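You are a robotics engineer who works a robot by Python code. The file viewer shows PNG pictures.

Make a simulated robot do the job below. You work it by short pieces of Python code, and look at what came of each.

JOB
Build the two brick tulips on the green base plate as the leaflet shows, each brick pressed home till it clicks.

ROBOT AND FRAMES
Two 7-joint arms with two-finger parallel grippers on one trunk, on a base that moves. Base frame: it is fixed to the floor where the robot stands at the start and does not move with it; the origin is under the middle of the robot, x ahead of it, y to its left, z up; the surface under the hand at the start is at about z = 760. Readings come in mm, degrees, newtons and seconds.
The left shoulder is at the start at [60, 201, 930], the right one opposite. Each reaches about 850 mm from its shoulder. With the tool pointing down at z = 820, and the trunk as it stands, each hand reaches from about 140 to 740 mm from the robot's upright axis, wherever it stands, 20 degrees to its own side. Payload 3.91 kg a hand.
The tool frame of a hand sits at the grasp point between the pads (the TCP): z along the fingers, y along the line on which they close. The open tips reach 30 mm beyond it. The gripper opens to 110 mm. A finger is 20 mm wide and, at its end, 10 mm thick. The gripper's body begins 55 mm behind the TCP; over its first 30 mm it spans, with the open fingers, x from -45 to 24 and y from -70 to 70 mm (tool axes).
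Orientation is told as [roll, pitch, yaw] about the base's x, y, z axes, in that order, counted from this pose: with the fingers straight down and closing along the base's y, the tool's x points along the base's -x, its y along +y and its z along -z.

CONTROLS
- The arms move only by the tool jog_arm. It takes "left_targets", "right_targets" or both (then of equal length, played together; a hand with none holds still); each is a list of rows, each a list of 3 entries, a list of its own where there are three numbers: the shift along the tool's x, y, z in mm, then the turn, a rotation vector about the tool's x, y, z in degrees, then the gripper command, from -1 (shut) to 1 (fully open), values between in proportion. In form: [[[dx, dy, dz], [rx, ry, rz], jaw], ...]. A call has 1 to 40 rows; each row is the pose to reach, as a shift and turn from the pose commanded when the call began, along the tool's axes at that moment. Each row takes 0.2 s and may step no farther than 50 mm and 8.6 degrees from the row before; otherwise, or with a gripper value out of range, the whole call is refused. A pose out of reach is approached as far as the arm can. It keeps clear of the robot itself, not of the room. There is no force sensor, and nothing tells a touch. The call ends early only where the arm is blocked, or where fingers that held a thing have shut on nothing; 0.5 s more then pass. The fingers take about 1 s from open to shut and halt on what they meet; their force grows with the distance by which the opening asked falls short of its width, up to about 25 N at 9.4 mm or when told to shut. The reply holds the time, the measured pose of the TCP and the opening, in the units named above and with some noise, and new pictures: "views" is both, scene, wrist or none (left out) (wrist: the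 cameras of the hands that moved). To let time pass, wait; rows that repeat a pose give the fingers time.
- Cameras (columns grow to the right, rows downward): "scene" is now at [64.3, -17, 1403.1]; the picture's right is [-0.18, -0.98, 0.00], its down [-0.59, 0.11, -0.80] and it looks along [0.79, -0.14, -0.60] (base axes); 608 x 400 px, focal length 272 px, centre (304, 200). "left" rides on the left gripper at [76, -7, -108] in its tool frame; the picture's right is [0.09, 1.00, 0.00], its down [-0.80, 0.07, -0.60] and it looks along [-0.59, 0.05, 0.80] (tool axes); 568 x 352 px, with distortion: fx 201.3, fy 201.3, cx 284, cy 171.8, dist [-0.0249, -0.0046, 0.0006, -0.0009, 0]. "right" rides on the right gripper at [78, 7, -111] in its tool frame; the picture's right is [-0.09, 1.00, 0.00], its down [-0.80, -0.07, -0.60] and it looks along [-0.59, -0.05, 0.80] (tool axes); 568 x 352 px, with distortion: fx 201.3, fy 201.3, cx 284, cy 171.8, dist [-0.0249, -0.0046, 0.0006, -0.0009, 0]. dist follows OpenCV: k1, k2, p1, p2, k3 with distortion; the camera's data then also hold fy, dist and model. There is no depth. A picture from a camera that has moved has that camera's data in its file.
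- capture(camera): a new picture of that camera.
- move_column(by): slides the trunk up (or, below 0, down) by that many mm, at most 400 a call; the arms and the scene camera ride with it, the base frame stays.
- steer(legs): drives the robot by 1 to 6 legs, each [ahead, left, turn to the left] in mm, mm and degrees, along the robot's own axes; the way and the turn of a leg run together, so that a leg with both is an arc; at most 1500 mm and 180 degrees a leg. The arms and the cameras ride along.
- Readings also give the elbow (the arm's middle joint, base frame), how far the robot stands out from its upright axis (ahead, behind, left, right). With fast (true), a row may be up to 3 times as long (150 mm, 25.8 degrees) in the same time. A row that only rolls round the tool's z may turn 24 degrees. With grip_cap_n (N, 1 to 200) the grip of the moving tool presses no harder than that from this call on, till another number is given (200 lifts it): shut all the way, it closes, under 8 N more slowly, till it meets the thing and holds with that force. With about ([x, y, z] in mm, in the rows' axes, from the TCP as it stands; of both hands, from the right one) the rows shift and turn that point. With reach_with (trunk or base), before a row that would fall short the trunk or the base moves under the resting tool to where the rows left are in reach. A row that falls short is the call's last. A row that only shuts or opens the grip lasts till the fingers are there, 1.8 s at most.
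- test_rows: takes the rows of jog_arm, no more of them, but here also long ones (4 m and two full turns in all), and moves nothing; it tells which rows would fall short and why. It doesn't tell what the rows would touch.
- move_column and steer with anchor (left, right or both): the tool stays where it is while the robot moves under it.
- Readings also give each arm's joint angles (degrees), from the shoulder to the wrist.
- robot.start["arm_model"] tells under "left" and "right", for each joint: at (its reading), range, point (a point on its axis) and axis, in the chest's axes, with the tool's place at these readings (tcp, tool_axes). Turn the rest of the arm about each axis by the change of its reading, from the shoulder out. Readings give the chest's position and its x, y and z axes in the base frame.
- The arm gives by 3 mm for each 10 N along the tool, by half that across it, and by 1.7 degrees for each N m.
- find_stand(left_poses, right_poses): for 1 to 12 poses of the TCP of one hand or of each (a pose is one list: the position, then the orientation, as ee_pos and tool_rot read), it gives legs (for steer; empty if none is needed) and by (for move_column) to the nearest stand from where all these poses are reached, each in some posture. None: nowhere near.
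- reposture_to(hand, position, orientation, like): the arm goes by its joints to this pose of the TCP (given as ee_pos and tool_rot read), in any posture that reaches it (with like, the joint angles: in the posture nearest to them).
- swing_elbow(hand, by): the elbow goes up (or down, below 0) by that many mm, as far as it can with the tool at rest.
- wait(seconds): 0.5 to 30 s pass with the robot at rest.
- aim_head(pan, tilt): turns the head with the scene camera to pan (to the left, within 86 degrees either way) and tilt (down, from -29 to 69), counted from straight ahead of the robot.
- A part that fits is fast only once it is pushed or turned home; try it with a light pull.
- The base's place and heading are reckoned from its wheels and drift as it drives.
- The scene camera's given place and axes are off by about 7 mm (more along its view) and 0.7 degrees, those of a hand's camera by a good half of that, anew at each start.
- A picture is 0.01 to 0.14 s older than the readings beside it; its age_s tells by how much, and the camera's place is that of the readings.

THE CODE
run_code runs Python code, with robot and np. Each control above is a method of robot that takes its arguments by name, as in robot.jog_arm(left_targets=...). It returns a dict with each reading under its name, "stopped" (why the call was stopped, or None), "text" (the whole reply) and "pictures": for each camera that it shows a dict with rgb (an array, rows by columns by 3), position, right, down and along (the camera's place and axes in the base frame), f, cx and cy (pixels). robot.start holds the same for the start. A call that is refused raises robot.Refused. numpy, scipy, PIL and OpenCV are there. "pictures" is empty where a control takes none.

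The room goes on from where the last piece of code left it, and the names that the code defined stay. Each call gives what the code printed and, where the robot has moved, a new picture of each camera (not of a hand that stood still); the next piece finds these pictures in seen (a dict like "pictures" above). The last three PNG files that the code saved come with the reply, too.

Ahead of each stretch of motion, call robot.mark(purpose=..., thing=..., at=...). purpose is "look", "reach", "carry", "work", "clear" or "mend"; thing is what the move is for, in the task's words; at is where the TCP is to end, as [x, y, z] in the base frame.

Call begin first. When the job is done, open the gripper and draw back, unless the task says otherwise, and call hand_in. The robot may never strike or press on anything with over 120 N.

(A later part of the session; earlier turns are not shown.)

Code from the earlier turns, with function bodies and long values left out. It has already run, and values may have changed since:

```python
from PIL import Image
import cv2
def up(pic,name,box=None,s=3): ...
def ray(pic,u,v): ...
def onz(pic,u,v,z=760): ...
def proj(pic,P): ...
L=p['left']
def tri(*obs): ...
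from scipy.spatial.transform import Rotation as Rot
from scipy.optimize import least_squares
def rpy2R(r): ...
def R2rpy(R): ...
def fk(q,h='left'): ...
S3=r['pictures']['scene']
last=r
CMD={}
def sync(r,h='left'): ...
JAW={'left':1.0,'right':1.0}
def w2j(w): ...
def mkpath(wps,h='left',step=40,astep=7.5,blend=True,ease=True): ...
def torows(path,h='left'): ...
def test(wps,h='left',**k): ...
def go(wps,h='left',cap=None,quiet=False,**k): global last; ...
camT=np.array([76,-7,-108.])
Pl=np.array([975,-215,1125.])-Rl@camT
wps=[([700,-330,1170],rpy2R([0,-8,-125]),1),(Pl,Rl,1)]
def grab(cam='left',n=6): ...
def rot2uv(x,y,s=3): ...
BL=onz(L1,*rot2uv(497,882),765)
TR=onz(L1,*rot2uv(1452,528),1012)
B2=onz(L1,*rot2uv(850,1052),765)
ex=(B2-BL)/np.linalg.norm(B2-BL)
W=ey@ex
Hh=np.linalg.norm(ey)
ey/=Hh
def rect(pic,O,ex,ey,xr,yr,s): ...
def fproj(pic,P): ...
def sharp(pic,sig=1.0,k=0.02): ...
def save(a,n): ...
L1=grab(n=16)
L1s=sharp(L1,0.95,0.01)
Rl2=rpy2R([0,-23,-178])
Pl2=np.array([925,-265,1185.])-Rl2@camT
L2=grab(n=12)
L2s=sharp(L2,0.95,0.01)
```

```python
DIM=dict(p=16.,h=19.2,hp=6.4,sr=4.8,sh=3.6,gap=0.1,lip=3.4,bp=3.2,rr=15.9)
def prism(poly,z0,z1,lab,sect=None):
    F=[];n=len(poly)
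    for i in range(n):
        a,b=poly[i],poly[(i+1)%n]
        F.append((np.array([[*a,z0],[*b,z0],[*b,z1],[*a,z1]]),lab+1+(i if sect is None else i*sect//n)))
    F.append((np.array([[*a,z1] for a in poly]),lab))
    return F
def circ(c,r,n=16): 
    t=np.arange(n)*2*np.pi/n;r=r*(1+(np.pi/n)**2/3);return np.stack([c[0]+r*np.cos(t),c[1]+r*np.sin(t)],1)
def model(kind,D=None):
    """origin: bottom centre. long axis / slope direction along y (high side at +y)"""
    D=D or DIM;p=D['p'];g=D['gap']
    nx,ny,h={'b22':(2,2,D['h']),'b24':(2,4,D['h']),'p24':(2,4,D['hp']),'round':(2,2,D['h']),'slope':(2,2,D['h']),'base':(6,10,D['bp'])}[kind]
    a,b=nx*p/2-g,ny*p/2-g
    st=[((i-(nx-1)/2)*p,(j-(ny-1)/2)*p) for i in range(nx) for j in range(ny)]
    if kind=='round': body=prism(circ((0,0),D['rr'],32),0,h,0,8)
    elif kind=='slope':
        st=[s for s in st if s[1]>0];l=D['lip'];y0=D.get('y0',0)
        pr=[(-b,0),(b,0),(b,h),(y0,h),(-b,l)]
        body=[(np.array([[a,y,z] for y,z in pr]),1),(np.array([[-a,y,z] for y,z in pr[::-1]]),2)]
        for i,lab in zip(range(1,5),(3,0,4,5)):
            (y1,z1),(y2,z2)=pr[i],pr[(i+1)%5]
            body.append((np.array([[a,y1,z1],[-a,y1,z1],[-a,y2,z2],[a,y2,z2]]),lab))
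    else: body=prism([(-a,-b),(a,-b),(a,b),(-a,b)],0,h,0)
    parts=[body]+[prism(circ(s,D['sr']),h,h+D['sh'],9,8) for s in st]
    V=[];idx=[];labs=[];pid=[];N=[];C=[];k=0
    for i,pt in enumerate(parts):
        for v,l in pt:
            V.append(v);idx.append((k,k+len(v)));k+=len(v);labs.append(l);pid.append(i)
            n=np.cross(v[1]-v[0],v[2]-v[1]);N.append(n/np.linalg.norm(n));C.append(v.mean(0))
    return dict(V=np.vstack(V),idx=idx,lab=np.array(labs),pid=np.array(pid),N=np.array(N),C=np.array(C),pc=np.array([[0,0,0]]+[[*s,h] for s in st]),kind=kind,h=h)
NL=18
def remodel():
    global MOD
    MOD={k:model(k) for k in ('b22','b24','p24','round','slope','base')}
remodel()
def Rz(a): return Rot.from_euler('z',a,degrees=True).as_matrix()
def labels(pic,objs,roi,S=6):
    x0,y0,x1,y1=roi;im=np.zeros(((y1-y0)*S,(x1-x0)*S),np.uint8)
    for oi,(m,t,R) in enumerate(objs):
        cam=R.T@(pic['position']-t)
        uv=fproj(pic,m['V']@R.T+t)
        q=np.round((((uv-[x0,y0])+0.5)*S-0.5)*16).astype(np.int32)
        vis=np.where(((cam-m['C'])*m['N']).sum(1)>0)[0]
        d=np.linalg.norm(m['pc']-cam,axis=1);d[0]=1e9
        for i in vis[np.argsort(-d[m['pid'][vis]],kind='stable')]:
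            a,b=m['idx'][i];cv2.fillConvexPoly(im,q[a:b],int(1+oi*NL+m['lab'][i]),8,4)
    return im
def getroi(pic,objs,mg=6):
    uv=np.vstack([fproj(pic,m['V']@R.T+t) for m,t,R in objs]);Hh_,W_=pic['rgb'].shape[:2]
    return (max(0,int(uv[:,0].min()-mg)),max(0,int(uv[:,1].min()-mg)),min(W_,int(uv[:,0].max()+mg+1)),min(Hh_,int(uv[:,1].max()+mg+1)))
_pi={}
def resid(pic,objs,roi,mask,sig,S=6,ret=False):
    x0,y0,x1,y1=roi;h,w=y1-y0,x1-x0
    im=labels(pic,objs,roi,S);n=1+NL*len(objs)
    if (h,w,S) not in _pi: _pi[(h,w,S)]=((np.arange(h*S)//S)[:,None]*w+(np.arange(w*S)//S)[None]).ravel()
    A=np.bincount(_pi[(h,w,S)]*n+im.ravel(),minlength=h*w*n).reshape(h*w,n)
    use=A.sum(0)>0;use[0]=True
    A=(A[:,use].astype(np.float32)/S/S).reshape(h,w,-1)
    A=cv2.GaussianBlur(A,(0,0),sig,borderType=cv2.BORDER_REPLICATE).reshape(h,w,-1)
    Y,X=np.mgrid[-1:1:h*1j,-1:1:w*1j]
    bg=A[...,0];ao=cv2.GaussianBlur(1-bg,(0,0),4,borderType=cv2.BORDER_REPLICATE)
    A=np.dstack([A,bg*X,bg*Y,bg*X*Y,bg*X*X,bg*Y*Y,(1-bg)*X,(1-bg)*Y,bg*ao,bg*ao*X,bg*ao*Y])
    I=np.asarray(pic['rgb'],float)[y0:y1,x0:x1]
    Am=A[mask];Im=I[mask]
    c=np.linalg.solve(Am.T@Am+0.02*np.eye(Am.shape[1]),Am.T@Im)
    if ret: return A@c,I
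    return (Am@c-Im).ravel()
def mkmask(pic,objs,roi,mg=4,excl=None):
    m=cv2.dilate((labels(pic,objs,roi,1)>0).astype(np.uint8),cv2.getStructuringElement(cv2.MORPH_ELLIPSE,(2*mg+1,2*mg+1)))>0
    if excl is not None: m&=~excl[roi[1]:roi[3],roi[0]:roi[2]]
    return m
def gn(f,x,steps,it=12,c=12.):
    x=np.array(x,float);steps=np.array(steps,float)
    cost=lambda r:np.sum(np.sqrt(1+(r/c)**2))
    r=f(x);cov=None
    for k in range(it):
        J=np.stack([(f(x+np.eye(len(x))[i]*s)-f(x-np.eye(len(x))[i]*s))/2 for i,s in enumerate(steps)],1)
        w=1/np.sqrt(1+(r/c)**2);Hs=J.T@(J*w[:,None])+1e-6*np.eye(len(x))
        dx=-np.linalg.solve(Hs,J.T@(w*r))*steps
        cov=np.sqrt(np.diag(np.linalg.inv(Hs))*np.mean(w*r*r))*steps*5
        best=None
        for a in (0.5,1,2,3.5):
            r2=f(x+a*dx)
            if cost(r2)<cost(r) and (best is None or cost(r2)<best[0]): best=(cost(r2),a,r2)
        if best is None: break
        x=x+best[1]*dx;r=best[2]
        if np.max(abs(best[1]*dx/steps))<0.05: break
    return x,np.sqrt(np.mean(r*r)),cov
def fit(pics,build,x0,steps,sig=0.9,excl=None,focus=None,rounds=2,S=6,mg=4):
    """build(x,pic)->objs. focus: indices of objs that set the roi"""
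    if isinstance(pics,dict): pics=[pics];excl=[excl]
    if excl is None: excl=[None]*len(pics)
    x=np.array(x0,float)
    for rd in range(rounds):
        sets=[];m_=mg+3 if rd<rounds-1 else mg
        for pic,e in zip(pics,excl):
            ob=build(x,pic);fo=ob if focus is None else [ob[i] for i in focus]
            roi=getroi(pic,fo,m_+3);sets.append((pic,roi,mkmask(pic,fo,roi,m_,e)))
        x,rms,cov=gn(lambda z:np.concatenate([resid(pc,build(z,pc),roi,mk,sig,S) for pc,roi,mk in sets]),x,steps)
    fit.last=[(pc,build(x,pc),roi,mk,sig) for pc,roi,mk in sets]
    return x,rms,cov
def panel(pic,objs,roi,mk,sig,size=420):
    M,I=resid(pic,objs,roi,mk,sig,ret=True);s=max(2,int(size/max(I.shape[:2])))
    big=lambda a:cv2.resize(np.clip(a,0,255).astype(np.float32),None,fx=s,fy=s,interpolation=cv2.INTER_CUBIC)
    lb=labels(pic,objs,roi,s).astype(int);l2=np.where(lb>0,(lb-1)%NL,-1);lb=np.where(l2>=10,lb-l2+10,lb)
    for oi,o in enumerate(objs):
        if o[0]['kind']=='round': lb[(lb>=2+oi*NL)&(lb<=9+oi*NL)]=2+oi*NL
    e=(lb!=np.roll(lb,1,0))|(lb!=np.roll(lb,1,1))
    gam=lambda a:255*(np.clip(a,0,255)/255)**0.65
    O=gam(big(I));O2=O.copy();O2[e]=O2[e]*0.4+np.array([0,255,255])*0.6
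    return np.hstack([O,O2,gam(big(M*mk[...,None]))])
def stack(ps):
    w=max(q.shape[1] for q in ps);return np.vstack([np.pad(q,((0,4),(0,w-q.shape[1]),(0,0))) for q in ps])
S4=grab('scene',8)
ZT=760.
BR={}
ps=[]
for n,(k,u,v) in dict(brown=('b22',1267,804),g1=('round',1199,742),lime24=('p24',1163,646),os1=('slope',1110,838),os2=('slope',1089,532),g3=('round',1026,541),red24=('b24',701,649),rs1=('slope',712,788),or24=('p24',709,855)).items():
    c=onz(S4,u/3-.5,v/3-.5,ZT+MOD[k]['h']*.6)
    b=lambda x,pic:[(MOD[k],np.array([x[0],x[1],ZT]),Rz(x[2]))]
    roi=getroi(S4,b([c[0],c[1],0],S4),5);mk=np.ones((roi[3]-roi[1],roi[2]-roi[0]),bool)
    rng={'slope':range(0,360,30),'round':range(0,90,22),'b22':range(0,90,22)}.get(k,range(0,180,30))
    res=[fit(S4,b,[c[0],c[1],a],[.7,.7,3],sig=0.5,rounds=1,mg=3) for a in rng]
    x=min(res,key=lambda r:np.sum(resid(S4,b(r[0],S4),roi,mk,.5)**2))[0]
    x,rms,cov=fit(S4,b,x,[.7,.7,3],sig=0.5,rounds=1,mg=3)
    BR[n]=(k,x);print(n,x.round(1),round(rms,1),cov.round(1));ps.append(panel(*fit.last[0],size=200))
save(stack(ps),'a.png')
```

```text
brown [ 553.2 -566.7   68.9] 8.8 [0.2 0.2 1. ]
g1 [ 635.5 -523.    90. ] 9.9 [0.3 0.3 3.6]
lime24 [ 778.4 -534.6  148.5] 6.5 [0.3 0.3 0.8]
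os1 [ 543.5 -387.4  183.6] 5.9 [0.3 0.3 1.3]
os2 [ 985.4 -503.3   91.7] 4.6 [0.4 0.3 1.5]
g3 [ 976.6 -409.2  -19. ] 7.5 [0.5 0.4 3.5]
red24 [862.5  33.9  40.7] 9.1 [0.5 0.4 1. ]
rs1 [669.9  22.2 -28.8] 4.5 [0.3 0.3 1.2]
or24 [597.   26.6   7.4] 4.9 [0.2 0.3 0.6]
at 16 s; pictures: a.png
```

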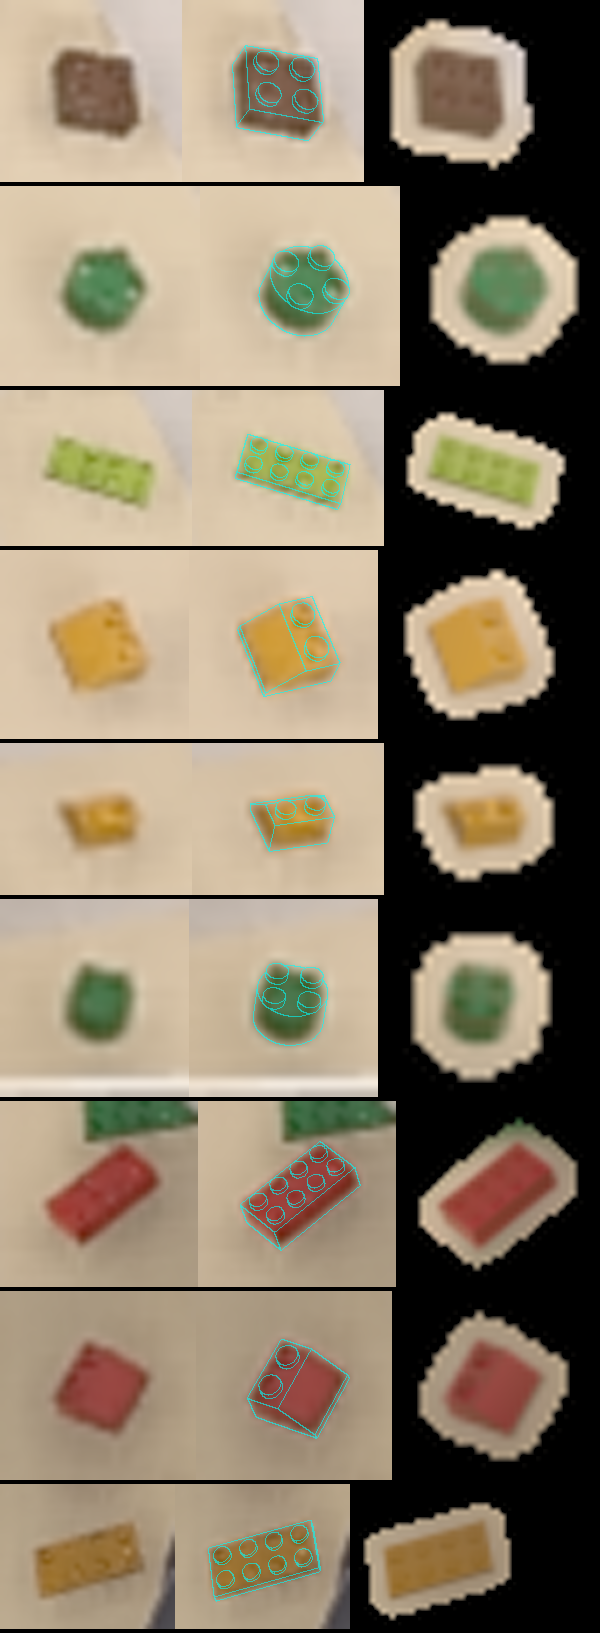

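```python
print(tri((S3,713/3-.5,576/3-.5),(L1,*rot2uv(1452,528))))
Y=lambda a:rpy2R([0,0,a])
wps=[([620,-530,1110],rpy2R([0,-5,-130]),w2j(85)),([560,-565,1040],Y(-116),w2j(72)),([553,-567,865],Y(-111),w2j(62))]
test(wps)
robot.mark(purpose='reach',thing='brown 2x2 brick',at=[553,-567,797])
r=go(wps)
V={}
V['brown1']=grab()
up(sharp(V['brown1']),'a.png',(184,20,384,200),6)
```

```text
(array([ 737.47080154,  -31.02255774, 1030.36993661]), [4.1, 4.1])
16 rows
every row is in reach
t 20.9 cmd [ 553. -567.  865.] [   0.    0. -111.] meas [554.0, -566.1, 865.5] [-0.2, 0.0, -110.9] w 63.2 q [-10.1, 58.7, -20.6, 83.0, -3.8, 39.6, -41.4] elbow [483.6, -371.5, 1314.1] chest [155.5, -141.6, 1131.5]
at 21 s; pictures: scene, left, a.png
```

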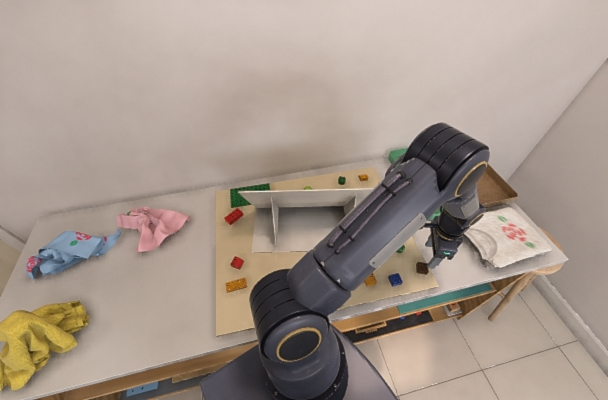

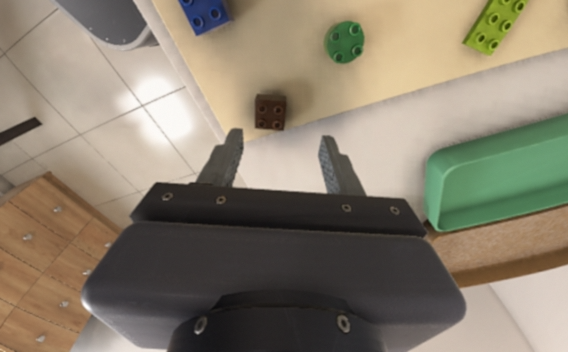

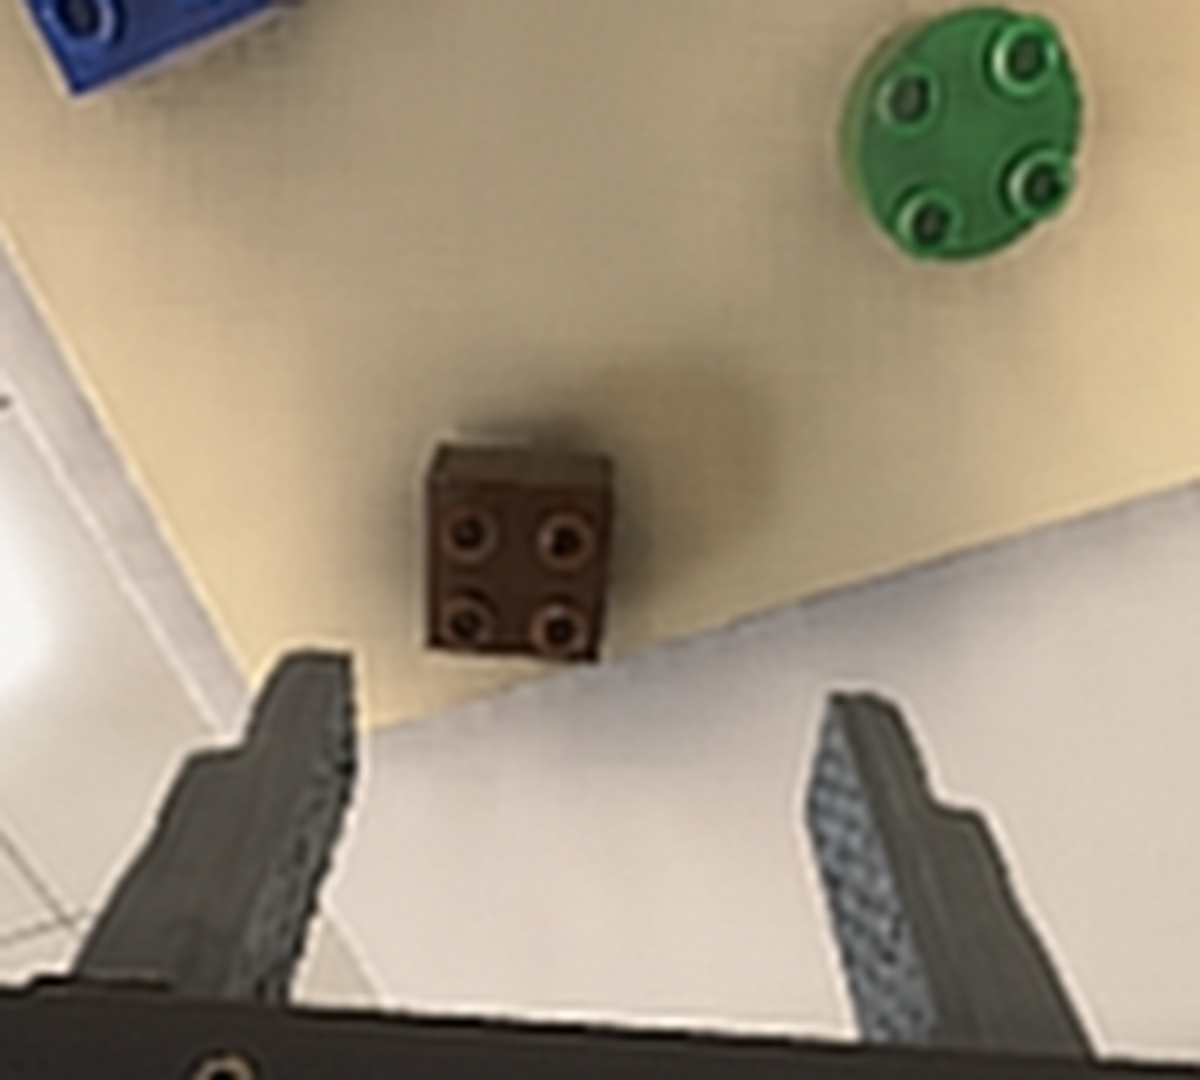

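```python
_model0=model
def model(kind,D=None):
    D=D or DIM;m=_model0(kind,D)
    V=[m['V']];k=len(m['V']);idx=list(m['idx']);lab=list(m['lab']);pid=list(m['pid']);N=list(m['N']);C=list(m['C'])
    for i,c in enumerate(m['pc'][1:]):
        v=np.c_[circ(c[:2],D['hr']),np.full(16,c[2]+D['sh'])]
        V.append(v);idx.append((k,k+16));k+=16;lab.append(18);pid.append(i+1);N.append([0,0,1]);C.append(v.mean(0))
    m.update(V=np.vstack(V),idx=idx,lab=np.array(lab),pid=np.array(pid),N=np.array(N),C=np.array(C));return m
NL=19;DIM.update(hr=3.1,sr=4.7,sh=4.5);remodel()
def panel(pic,objs,roi,mk,sig,size=420):
    M,I=resid(pic,objs,roi,mk,sig,ret=True);s=max(2,int(size/max(I.shape[:2])))
    big=lambda a:cv2.resize(np.clip(a,0,255).astype(np.float32),None,fx=s,fy=s,interpolation=cv2.INTER_CUBIC)
    lb=labels(pic,objs,roi,s).astype(int);l2=np.where(lb>0,(lb-1)%NL,-1);lb=np.where((l2>=10)&(l2<18),lb-l2+10,lb);lb=np.where(l2==18,lb-9,lb)
    for oi,o in enumerate(objs):
        if o[0]['kind']=='round': lb[(lb>=2+oi*NL)&(lb<=9+oi*NL)]=2+oi*NL
    e=(lb!=np.roll(lb,1,0))|(lb!=np.roll(lb,1,1))
    gam=lambda a:255*(np.clip(a,0,255)/255)**0.65
    O=gam(big(I));O2=O.copy();O2[e]=O2[e]*0.4+np.array([0,255,255])*0.6
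    return np.hstack([O,O2,gam(big(M*mk[...,None]))])
pc=V['brown1'];ps=[]
for n,k,uv,a in [('brown','b22',(270,112),69),('g1','round',(344,42),0),('lime24','p24',(497,20),148)]:
    c=onz(pc,*uv,ZT+MOD[k]['h']*.7)
    b=lambda x,pic:[(MOD[k],x[:3],Rz(x[3]))]
    x,rms,cov=fit(pc,b,[c[0],c[1],ZT,a],[.3,.3,1,1]);print(n,x.round(2),round(rms,2),cov.round(2));ps.append(panel(*fit.last[0]))
    keys=['hp' if k=='p24' else 'h','sh','sr','hr','rr' if k=='round' else 'gap']
    b=lambda x,pic:[(model(k,{**DIM,**dict(zip(keys,x[4:]))}),x[:3],Rz(x[3]))]
    x,rms,cov=fit(pc,b,[*x]+[DIM[q] for q in keys],[.3,.3,1,1,.5,.5,.3,.3,.3],rounds=1);print(keys,x.round(2),round(rms,2),cov.round(2))
save(stack(ps),'a.png')
for pic,r_ in [(L,robot.start),(L1,L1['last']),(L2,L2['last']),(pc,pc['last'])]:
    R=rpy2R(r_['left_tool_rot']);P=np.array(r_['left_ee_pos'])
    print((R.T@(pic['position']-P)).round(2),(np.array([pic['right'],pic['down'],pic['along']])@R).round(4).tolist())
w=pc['last']['left_gripper_width']/2
pts=np.array([[sx*10,sy*w,30] for sy in(-1,1) for sx in (1,-1)])
print(((fproj(pc,pts@R.T+P)+.5-[184,20])*6).round())
```

```text
brown [ 537.29 -563.32  748.31   68.89] 4.3 [0.12 0.18 0.5  0.21]
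['h', 'sh', 'sr', 'hr', 'gap'] [ 5.3707e+02 -5.6388e+02  7.4681e+02  6.8810e+01  1.8900e+01  5.1900e+00
  4.3500e+00  3.0000e+00 -1.2000e-01] 4.24 [0.15 0.26 0.7  0.21 0.43 0.38 0.27 0.3  0.1 ]
g1 [ 621.23 -518.15  751.24    2.67] 5.91 [0.15 0.09 0.57 0.34]
['h', 'sh', 'sr', 'hr', 'rr'] [ 619.61 -517.26  758.81    2.48   18.08    5.77    3.42    3.01   15.33] 5.04 [0.21 0.12 1.04 0.29 0.75 0.32 0.08 0.17 0.08]
lime24 [ 766.44 -529.88  750.57  147.81] 8.55 [0.25 0.08 0.37 0.16]
['hp', 'sh', 'sr', 'hr', 'gap'] [ 7.6192e+02 -5.2882e+02  7.5715e+02  1.4771e+02  5.1600e+00  4.0200e+00
  4.7200e+00  2.6700e+00  5.0000e-01] 6.47 [0.22 0.06 0.29 0.12 0.24 0.14 0.07 0.06 0.1 ]
[  75.29   -5.1  -108.87] [[0.0895, 0.996, 0.0011], [-0.8009, 0.0726, -0.5945], [-0.5922, 0.0524, 0.8041]]
[  75.89   -5.91 -109.33] [[0.0878, 0.9961, 0.0031], [-0.8018, 0.0726, -0.5932], [-0.5911, 0.0496, 0.805]]
[  75.68   -7.31 -107.31] [[0.0885, 0.9961, -0.0017], [-0.7997, 0.0701, -0.5963], [-0.5938, 0.0541, 0.8028]]
[  76.74   -8.81 -109.57] [[0.088, 0.9961, -0.0037], [-0.7999, 0.0685, -0.5963], [-0.5937, 0.0554, 0.8028]]
[[370. 662.]
 [374. 799.]
 [868. 702.]
 [837. 833.]]
at 21 s; pictures: a.png
```

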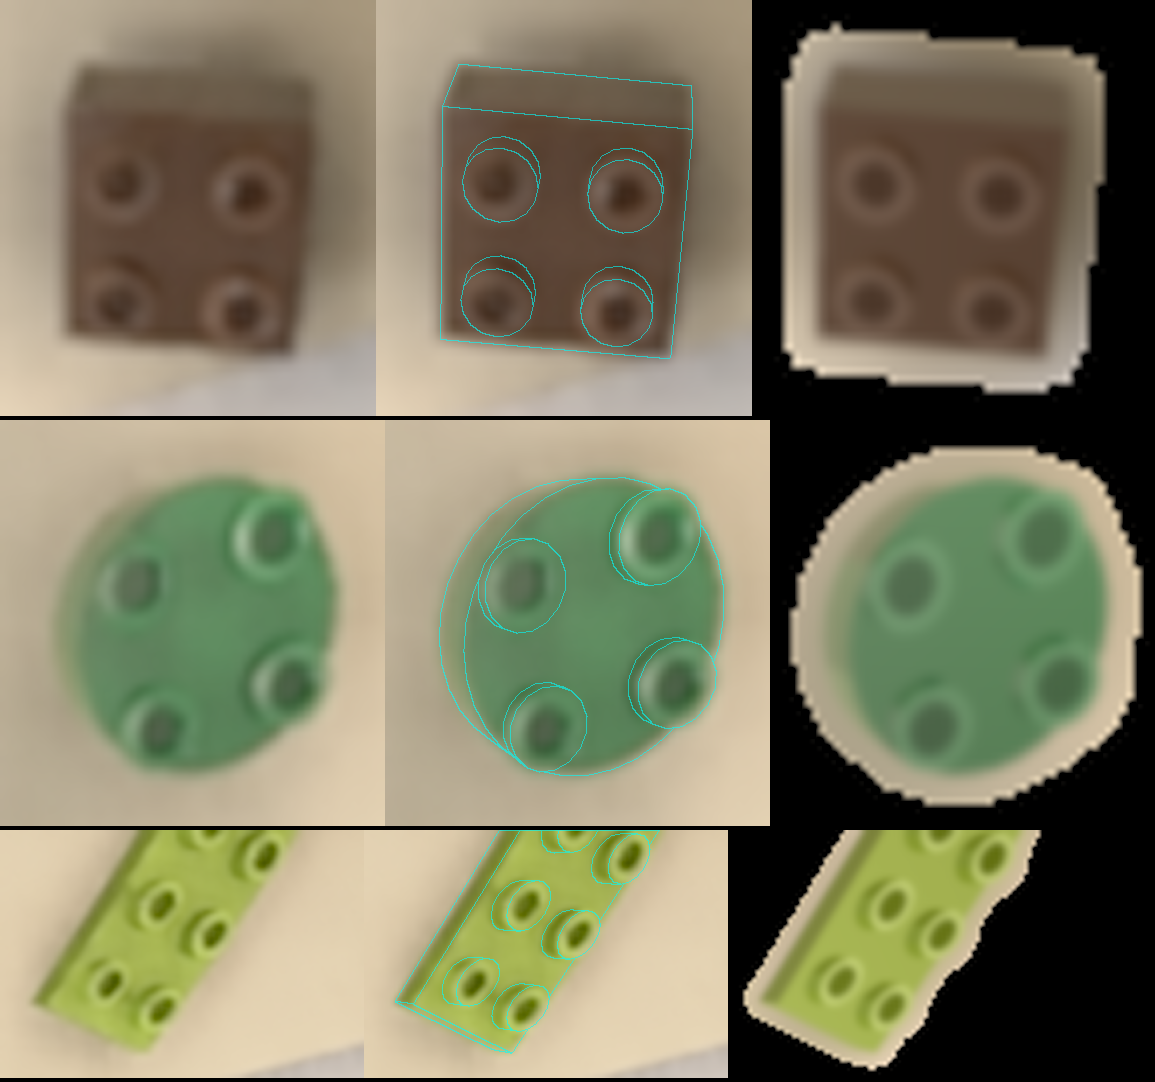

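```python
np.set_printoptions(suppress=True,linewidth=160)
for pic in (L1,L2,pc):
    P,R=pic['cmd'];print((R.T@(pic['position']-P)).round(2),(np.array([pic['right'],pic['down'],pic['along']])@R).round(4).tolist())
def lin(pic,g=2.2):
    o=dict(pic);o['rgb']=255*(np.asarray(pic['rgb'],float)/255)**g;o['g']=g;return o
init={'brown':('b22',[538,-560,757,69]),'g1':('round',[620,-517,757,2.6]),'lime24':('p24',[762,-529,757,148])}
for g in (1,1.6,2.2,2.8):
  for sig in (0.8,1.0,1.2):
    out=[]
    for n,(k,x0) in init.items():
        b=lambda x,pic:[(MOD[k],x[:3],Rz(x[3]))]
        pl=lin(pc,g)
        x,rms,cov=fit(pl,b,x0,[.3,.3,1,1],sig=sig,rounds=1)
        M,I=resid(*fit.last[0],ret=True);mk=fit.last[0][3]
        e=255*(np.clip(M,0,255)/255)**(1/g)-255*(I/255)**(1/g)
        out.append((x.round(1).tolist(),round(rms,2),round(np.sqrt(np.mean(e[mk]**2)),2)))
    print(g,sig,out)
print(pc['rgb'][178:198,280].round())
print(pc['rgb'][112,248:262].round())
```

```text
[  76.98   -6.04 -108.44] [[0.091, 0.9958, 0.0003], [-0.7995, 0.0732, -0.5962], [-0.5938, 0.0541, 0.8028]]
[  75.57   -9.41 -108.47] [[0.0853, 0.9964, -0.0021], [-0.7999, 0.0673, -0.5963], [-0.594, 0.0525, 0.8027]]
[  77.93   -7.95 -110.1 ] [[0.0898, 0.996, -0.0002], [-0.7997, 0.0719, -0.596], [-0.5936, 0.0537, 0.803]]
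1 0.8 [([537.2, -563.5, 747.5, 69.3], np.float64(4.47), np.float64(4.47)), ([621.1, -518.1, 751.6, 2.6], np.float64(5.82), np.float64(5.82)), ([763.8, -529.4, 753.6, 147.8], np.float64(8.56), np.float64(8.56))]
1 1.0 [([537.5, -562.9, 749.6, 68.8], np.float64(4.37), np.float64(4.37)), ([620.9, -518.0, 752.7, 2.5], np.float64(5.85), np.float64(5.85)), ([762.9, -529.1, 754.6, 147.8], np.float64(8.36), np.float64(8.36))]
1 1.2 [([537.7, -562.2, 751.4, 69.0], np.float64(4.59), np.float64(4.59)), ([620.7, -517.9, 753.4, 2.4], np.float64(6.0), np.float64(6.0)), ([762.8, -529.1, 754.8, 147.8], np.float64(8.32), np.float64(8.32))]
1.6 0.8 [([537.3, -563.3, 748.5, 68.9], np.float64(3.62), np.float64(4.51)), ([620.9, -518.0, 752.6, 2.8], np.float64(4.77), np.float64(5.71)), ([763.6, -529.3, 753.9, 147.8], np.float64(7.9), np.float64(8.24))]
1.6 1.0 [([538.0, -561.9, 752.6, 68.6], np.float64(3.48), np.float64(4.38)), ([620.5, -517.7, 754.4, 2.3], np.float64(4.82), np.float64(5.78)), ([763.3, -529.2, 754.2, 147.8], np.float64(7.72), np.float64(7.95))]
1.6 1.2 [([538.0, -561.8, 753.0, 68.8], np.float64(3.71), np.float64(4.74)), ([620.3, -517.6, 755.4, 2.1], np.float64(4.96), np.float64(5.95)), ([762.8, -529.1, 754.8, 147.8], np.float64(7.73), np.float64(7.91))]
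2.2 0.8 [([538.2, -561.7, 753.2, 68.4], np.float64(2.87), np.float64(4.77)), ([620.4, -517.6, 754.5, 2.3], np.float64(3.69), np.float64(5.73)), ([763.6, -529.3, 753.9, 147.8], np.float64(6.91), np.float64(8.08))]
2.2 1.0 [([538.4, -561.2, 754.7, 68.2], np.float64(2.92), np.float64(4.89)), ([620.2, -517.5, 755.6, 2.4], np.float64(3.71), np.float64(5.77)), ([763.3, -529.2, 754.2, 147.8], np.float64(6.8), np.float64(7.78))]
2.2 1.2 [([538.6, -560.9, 755.7, 68.2], np.float64(3.11), np.float64(5.53)), ([619.8, -517.3, 757.2, 2.2], np.float64(3.88), np.float64(6.06)), ([762.7, -529.1, 754.9, 147.8], np.float64(6.86), np.float64(7.85))]
2.8 0.8 [([538.6, -561.0, 755.3, 68.1], np.float64(2.45), np.float64(6.41)), ([620.1, -517.5, 755.6, 2.4], np.float64(2.86), np.float64(5.76)), ([763.5, -529.3, 753.9, 147.8], np.float64(5.93), np.float64(8.18))]
2.8 1.0 [([538.9, -560.7, 756.3, 68.0], np.float64(2.5), np.float64(7.48)), ([619.9, -517.4, 756.7, 2.1], np.float64(2.91), np.float64(5.91)), ([763.5, -529.3, 754.0, 147.8], np.float64(5.84), np.float64(8.11))]
2.8 1.2 [([539.1, -560.2, 757.7, 67.7], np.float64(2.65), np.float64(9.37)), ([619.5, -517.2, 758.4, 2.2], np.float64(3.05), np.float64(6.33)), ([763.1, -529.2, 754.4, 147.7], np.float64(5.9), np.float64(8.55))]
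[[224. 210. 197.]
 [224. 211. 197.]
 [224. 212. 198.]
 [224. 212. 198.]
 [224. 211. 197.]
 [224. 211. 197.]
 [224. 211. 197.]
 [224. 211. 197.]
 [224. 211. 197.]
 [226. 213. 199.]
 [227. 215. 202.]
 [207. 196. 184.]
 [130. 121. 111.]
 [ 59.  52.  44.]
 [ 47.  41.  35.]
 [ 49.  44.  38.]
 [ 50.  45.  39.]
 [ 49.  44.  39.]
 [ 49.  44.  40.]
 [ 48.  43.  39.]]
[[152. 137. 112.]
 [148. 133. 108.]
 [143. 128. 104.]
 [139. 124. 101.]
 [135. 120.  99.]
 [130. 114.  96.]
 [112.  95.  78.]
 [ 84.  66.  52.]
 [ 65.  46.  34.]
 [ 63.  42.  30.]
 [ 66.  45.  33.]
 [ 69.  48.  36.]
 [ 69.  49.  36.]
 [ 69.  49.  37.]]
at 21 s; pictures: none, as the robot has not moved
```

```python
def crop(pic,box,s,gam=1):
    a=np.asarray(pic['rgb'],np.float32)[box[1]:box[3],box[0]:box[2]]
    a=cv2.resize(a,None,fx=s,fy=s,interpolation=cv2.INTER_CUBIC);return 255*(np.clip(a,0,255)/255)**gam
a=np.hstack([crop(sharp(L2,.85),(185,118,225,168),12),crop(sharp(L2,.85),(335,128,375,178),12)])
b=np.hstack([crop(sharp(pc,.85),(212,118,252,168),12),crop(sharp(pc,.85),(310,128,350,178),12)])
save(np.hstack([a,b]),'a.png')
r=robot.test_rows(left_targets=[[[0,0,0],[0,0,0],JAW['left']]]);print(r.keys())
print(seen['left']['position'],pc['position'],robot.capture(camera='left')['pictures']['left']['position'])
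print(robot.capture(camera='right')['pictures']['right']['position'],last['right_ee_pos'],L1['last']['right_ee_pos'],L2['last']['right_ee_pos'])
S5=grab('scene',8);up(S5,'b.png',(210,150,440,340),7)
```

```text
dict_keys(['stopped', 'text', 'every row is in reach', 'pictures'])
[ 573.5 -491.4  975.1] [ 573.5 -491.4  975.1] [ 573.5 -491.4  975.1]
[ 148.  -509.4 1306.7] [171.9, -584.7, 1192.4] [172.7, -584.5, 1193.5] [172.7, -584.5, 1193.5]
at 21 s; pictures: scene, a.png, b.png
```

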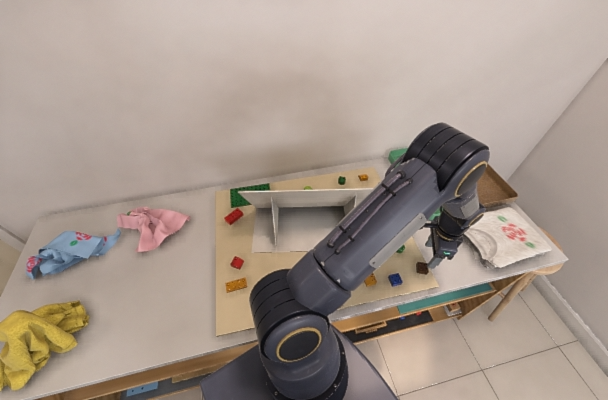

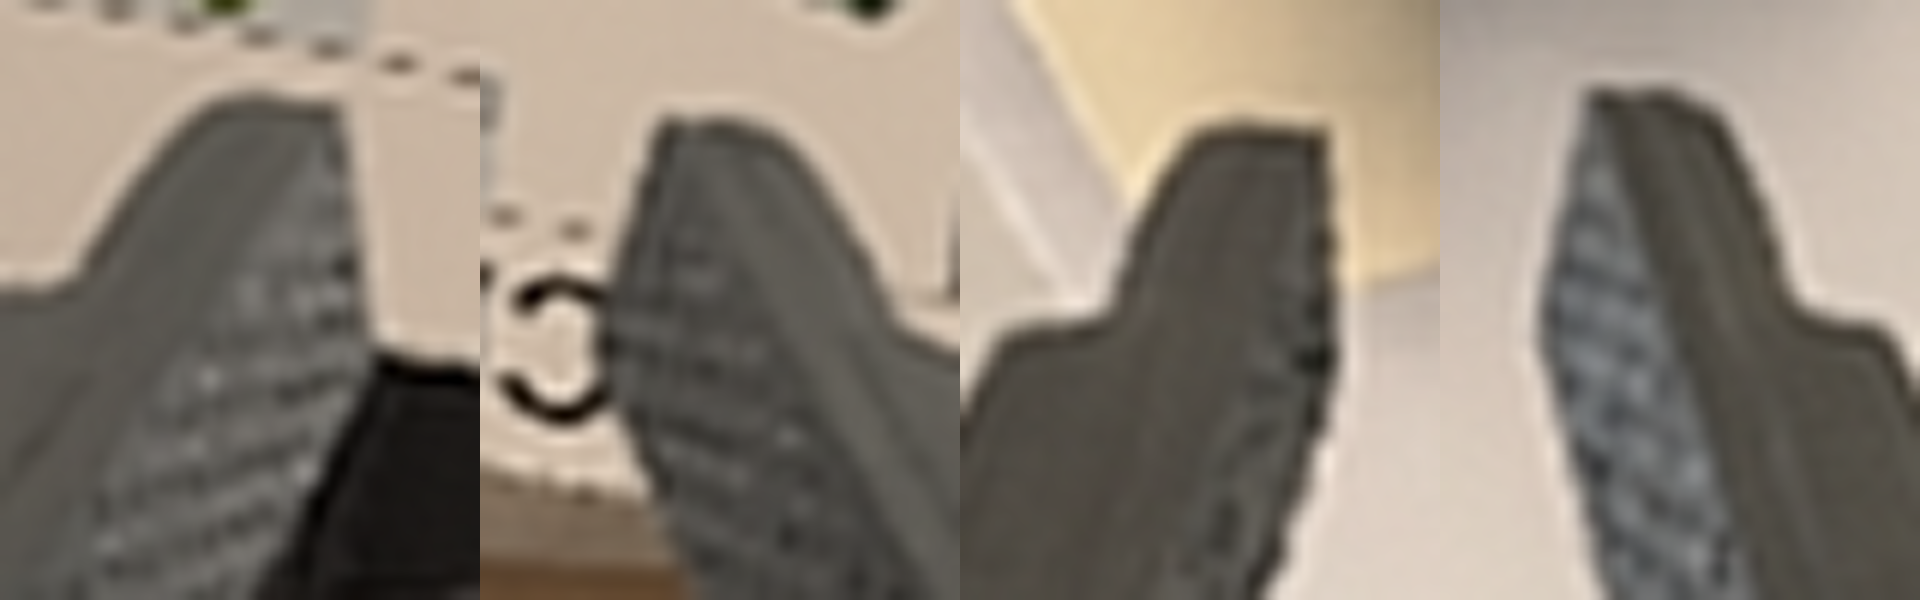

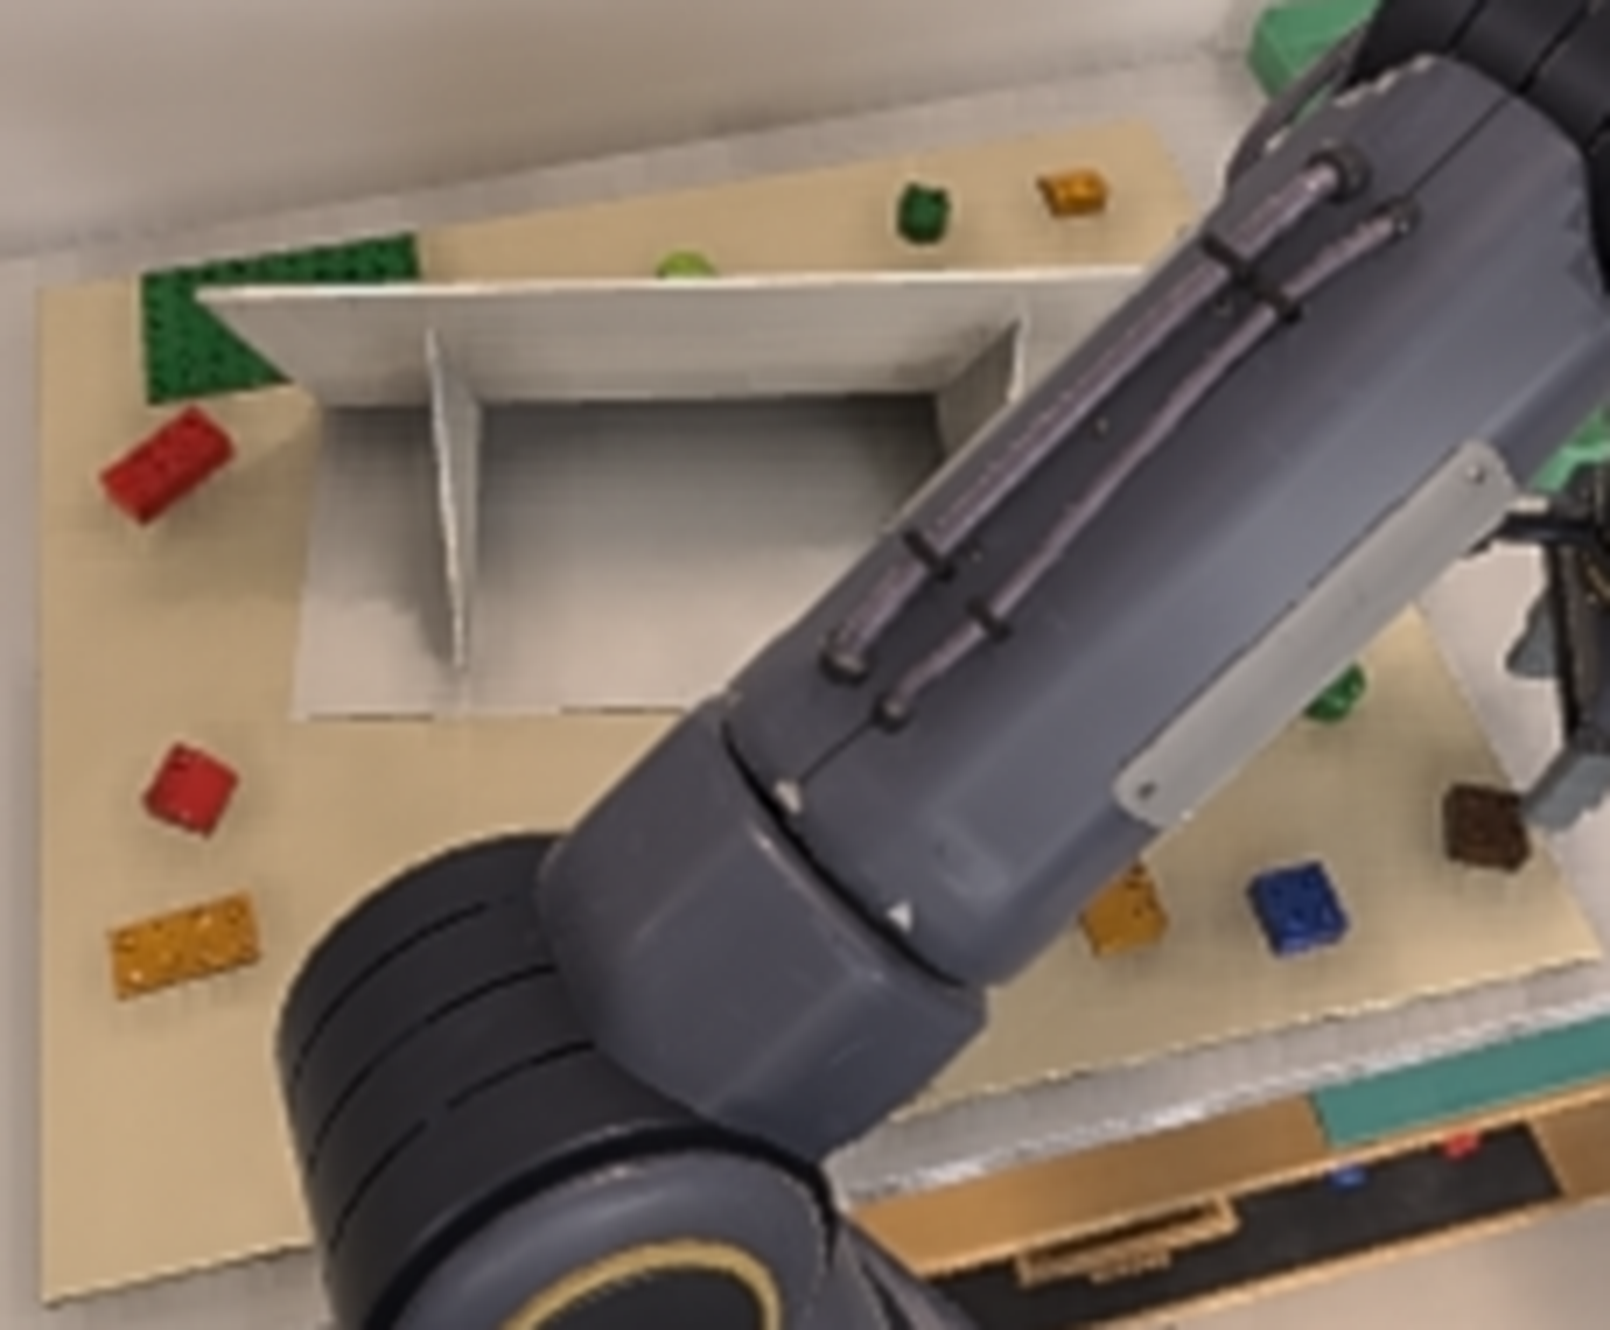

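```python
Mn=np.array([[0.0888,0.996,-0.0005],[-0.8003,0.0711,-0.5954],[-0.593,0.0533,0.8034]]);U,_,Vt=np.linalg.svd(Mn);Mn=U@Vt
Cn=np.array([76,-7,-108.4])
obs=[((10,-54.95),(213.1,125.9)),((-10,-54.95),(215.75,146.8)),((10,54.95),(349.5,137.0)),((-10,54.95),(344.3,156.7)),((10,-31.6),(242.5,127.9)),((-10,-31.6),(243,148.5)),((10,31.6),(321.6,134.7)),((-10,31.6),(317.6,154.6))]
def campic(pic,cal,P=np.zeros(3),R=np.eye(3)):
    o=dict(pic);M=Mn@Rot.from_rotvec(np.radians(cal[3:6])).as_matrix().T@R.T
    o['position']=P+R@(Cn+cal[:3]);o['right'],o['down'],o['along']=M;return o
def fres(c):
    q=campic(pc,c);X=np.array([[x*c[6]/20,y+np.sign(y)*c[7],30] for (x,y),_ in obs])
    return np.r_[((fproj(q,X)-[o[1] for o in obs])/0.3).ravel(),c[3:6]/0.25,(c[6]-20)/1,c[7]/0.3,c[:3]/6]
s=least_squares(fres,[0,0,0,0,0,0,20,0]);print(s.x.round(2),s.fun.round(1))
CAL=s.x[:6]
def toolpose(pic):
    """mean of the pose from readings and from the camera's told place"""
    r_=pic['last'];P1=np.array(r_['left_ee_pos']);R1=rpy2R(r_['left_tool_rot'])
    R2=np.array([pic['right'],pic['down'],pic['along']]).T@Mn
    Rm=Rot.from_matrix([R1,R2]).mean().as_matrix()
    P2=pic['position']-Rm@Cn
    return (P1*.65+P2*.35),Rm
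def W_(pic): return campic(pic,CAL,*toolpose(pic))
def T_(pic): return campic(pic,CAL)
DIM.update(sr=4.6,sh=4.3,hr=2.9);remodel()
pw=W_(pc)
for n,(k,x0) in init.items():
    b=lambda x,pic:[(MOD[k],x[:3],Rz(x[3]))]
    c=onz(pw,*fproj(pc,[x0[0],x0[1],757+10])[0],772)
    x,rms,cov=fit(pw,b,[c[0],c[1],762,x0[3]],[.3,.3,1,1],sig=.95);print(n,x.round(2),round(rms,2))
    b=lambda x,pic:[(MOD[k],np.array([x[0],x[1],761]),Rz(x[2]))]
    x,rms,cov=fit(pw,b,x[[0,1,3]],[.3,.3,1],sig=.95);print(n,x.round(2),round(rms,2));BR[n]=(k,x)
```

```text
[  2.99   2.22 -10.26   0.13   0.04   0.04  18.89   0.22] [-0.6 -0.5 -0.7 -0.4  1.2  0.2 -1.6 -0.4  0.4  0.7  1.2  0.9  0.5 -0.2 -0.5 -0.3  0.5  0.2  0.2 -1.1  0.7  0.5  0.4 -1.7]
brown [ 540.67 -561.46  758.12   68.89] 4.25
brown [ 541.23 -560.49   68.63] 4.31
g1 [ 624.41 -516.34  761.54    2.37] 5.91
g1 [ 624.47 -516.4     2.36] 5.94
lime24 [ 767.16 -527.75  762.5   147.54] 7.88
lime24 [ 768.39 -528.02  147.7 ] 7.91
at 21 s; pictures: none, as the robot has not moved
```

```python
robot.mark(purpose='reach',thing='brown 2x2 brick',at=[541,-560,798])
r=go([([541.2,-560.5,832],Y(-111.3),None),([541.2,-560.5,798.5],Y(-111.3),None)],step=25)
V['brown2']=pc2=grab()
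def fingermask(pic,w=None,grow=2):
    w=(pic['last']['left_gripper_width'] if w is None else w)/2;q=T_(pic);m=np.zeros(pic['rgb'].shape[:2],np.uint8)
    for s in (-1,1):
        for (t,z0,z1) in ((10,-55,30),(20,-55,6)):
            X=[[x,s*y,z] for x in(-10,10) for y in (w,w+t) for z in (z0,z1)]
            cv2.fillConvexPoly(m,cv2.convexHull(np.round(fproj(q,X)).astype(np.int32)),1)
    cv2.fillConvexPoly(m,np.array([[150,181],[412,199],[470,352],[80,352]]),1)
    if grow: m=cv2.dilate(m,np.ones((2*grow+1,2*grow+1),np.uint8))
    return m>0
pw2=W_(pc2);ex2=fingermask(pc2)
b=lambda x,pic:[(MOD['b22'],x[:3],Rz(x[3]))]
x,rms,cov=fit(pw2,b,[541,-560.5,761,68.6],[.3,.3,1,1],sig=.95,excl=ex2);print(x.round(2),rms,cov.round(2))
ps=[panel(*fit.last[0])]
x,rms,cov=fit([pw,pw2],b,x,[.3,.3,1,1],sig=.95,excl=[None,ex2]);print(x.round(2),rms,cov.round(2))
print(toolpose(pc2)[0],toolpose(pc)[0])
save(stack(ps),'b.png');up(sharp(pc2),'a.png',(184,60,384,200),6)
```

```text
t 22.2 cmd [ 541.2 -560.5  798.5] [   0.     0.  -111.3] meas [543.6, -559.6, 800.1] [-0.1, -0.1, -111.4] w 63.2 q [-7.6, 66.9, -19.4, 82.0, -3.9, 32.3, -40.9] elbow [490.6, -399.3, 1266.6] chest [155.5, -141.7, 1131.5]
[ 541.15 -561.08  762.95   69.76] 5.7475100426745875 [0.08 0.16 0.29 0.19]
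[ 541.71 -559.48  765.1    69.48] 6.282114346465105 [0.07 0.12 0.25 0.15]
[ 543.08322944 -559.39360213  800.15913263] [ 553.54336129 -565.66509679  865.9261792 ]
at 22 s; pictures: scene, left, b.png, a.png
```

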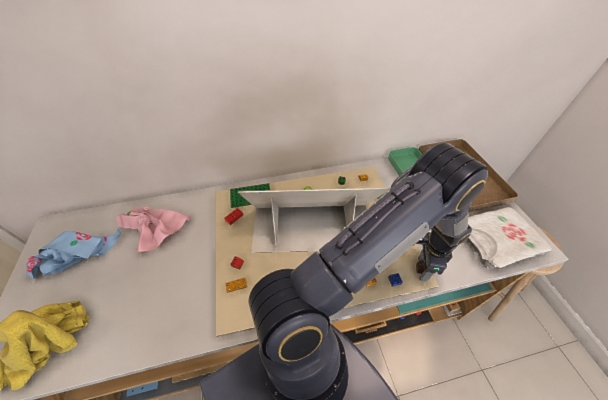

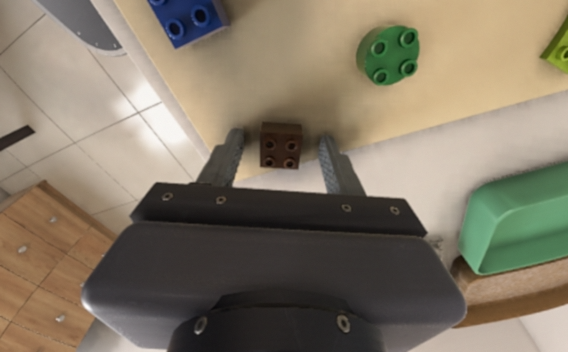

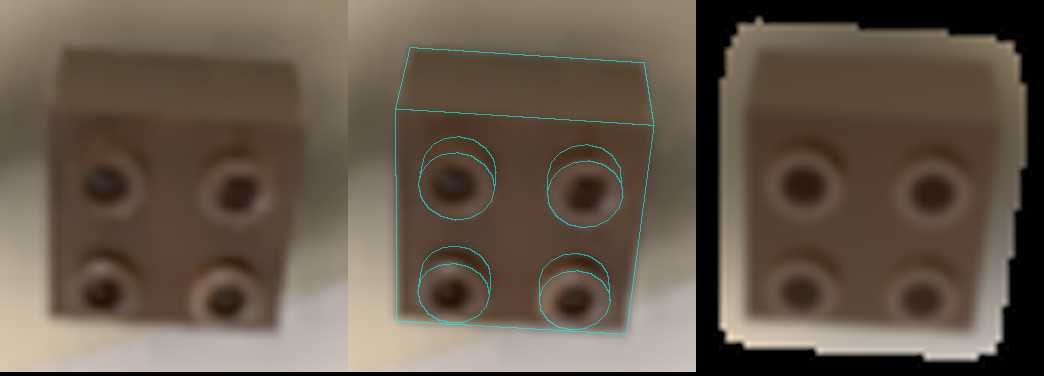

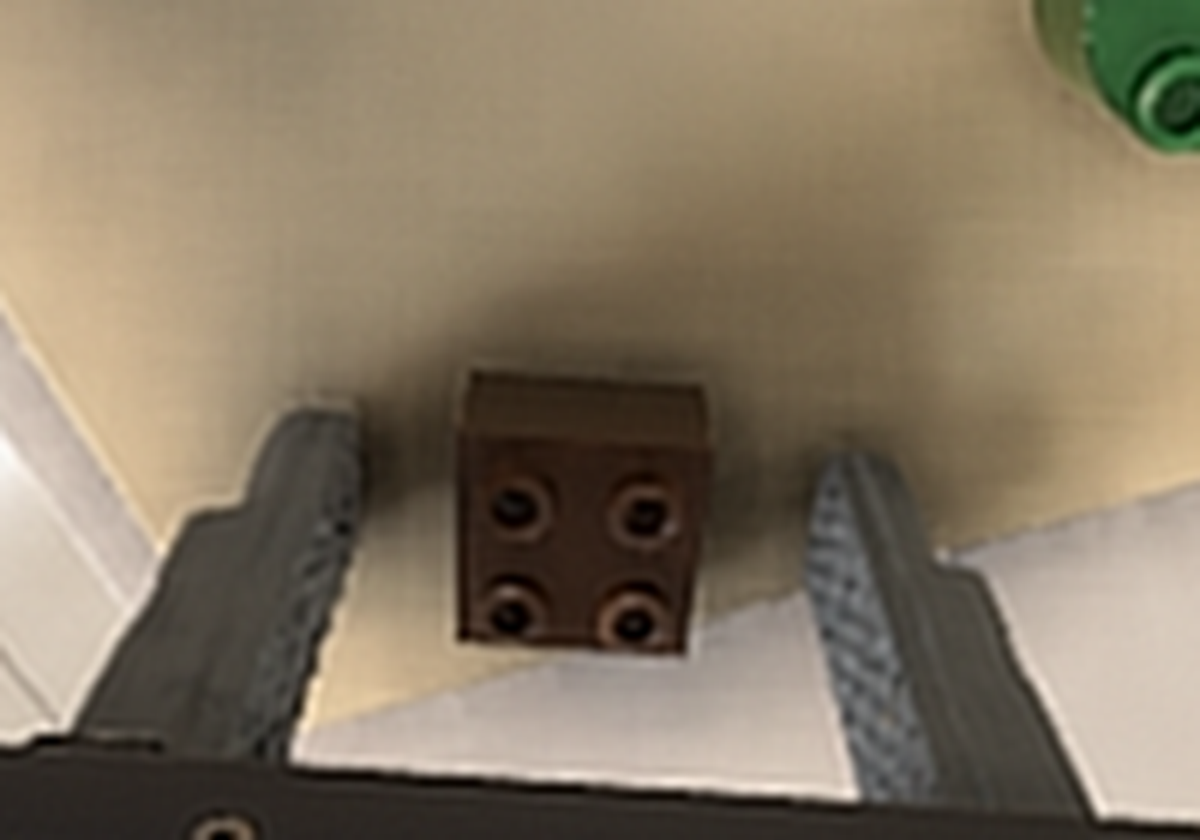

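```python
def grip(j,**k): return go([(CMD['left'][0],None,j)],**k)
r=grip(-1)
V['brown3']=pc3=grab()
RB=np.diag([1.,-1,-1])  # upright brick in the tool frame
def inhand(pic,k,x0,full=False,**kw):
    if full:
        b=lambda x,q:[(MOD[k],x[:3],Rot.from_rotvec(np.radians([x[4],x[5],0])).as_matrix()@RB@Rz(x[3]))]
        return fit(T_(pic),b,list(x0)+[0,0][:6-len(x0)],[.3,.3,1,1,2,2],sig=.95,excl=fingermask(pic,33,1),**kw)
    b=lambda x,q:[(MOD[k],x[:3],RB@Rz(x[3]))]
    return fit(T_(pic),b,x0,[.3,.3,1,1],sig=.95,excl=fingermask(pic,33,1),**kw)
print(inhand(pc3,'b22',[-2,0,37,0]));ps=[panel(*fit.last[0])]
print(inhand(pc3,'b22',[-2,0,37,0],True));ps+=[panel(*fit.last[0])]
save(stack(ps),'b.png');up(sharp(pc3),'a.png',(214,90,354,200),8)
```

```text
t 23.2 cmd [ 541.2 -560.5  798.5] [   0.     0.  -111.3] meas [543.5, -559.7, 800.3] [-0.3, 0.0, -111.4] w 30.7 q [-7.6, 66.9, -19.4, 81.8, -4.0, 32.5, -40.9] elbow [486.2, -398.7, 1269.5] chest [155.5, -141.6, 1131.5]
(array([-2.49362767, -0.07201704, 36.6337113 ,  0.4517897 ]), np.float64(5.548676731814345), array([0.20929585, 0.07347356, 0.34724808, 0.21470613]))
(array([-2.37419655, -0.20661692, 36.50033847,  0.14923914,  0.50537126,  0.12272332]), np.float64(5.548924779025099), array([0.26000814, 0.16363284, 0.36885415, 0.35950623, 0.6534604 , 0.57279047]))
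at 23 s; pictures: scene, left, b.png, a.png
```

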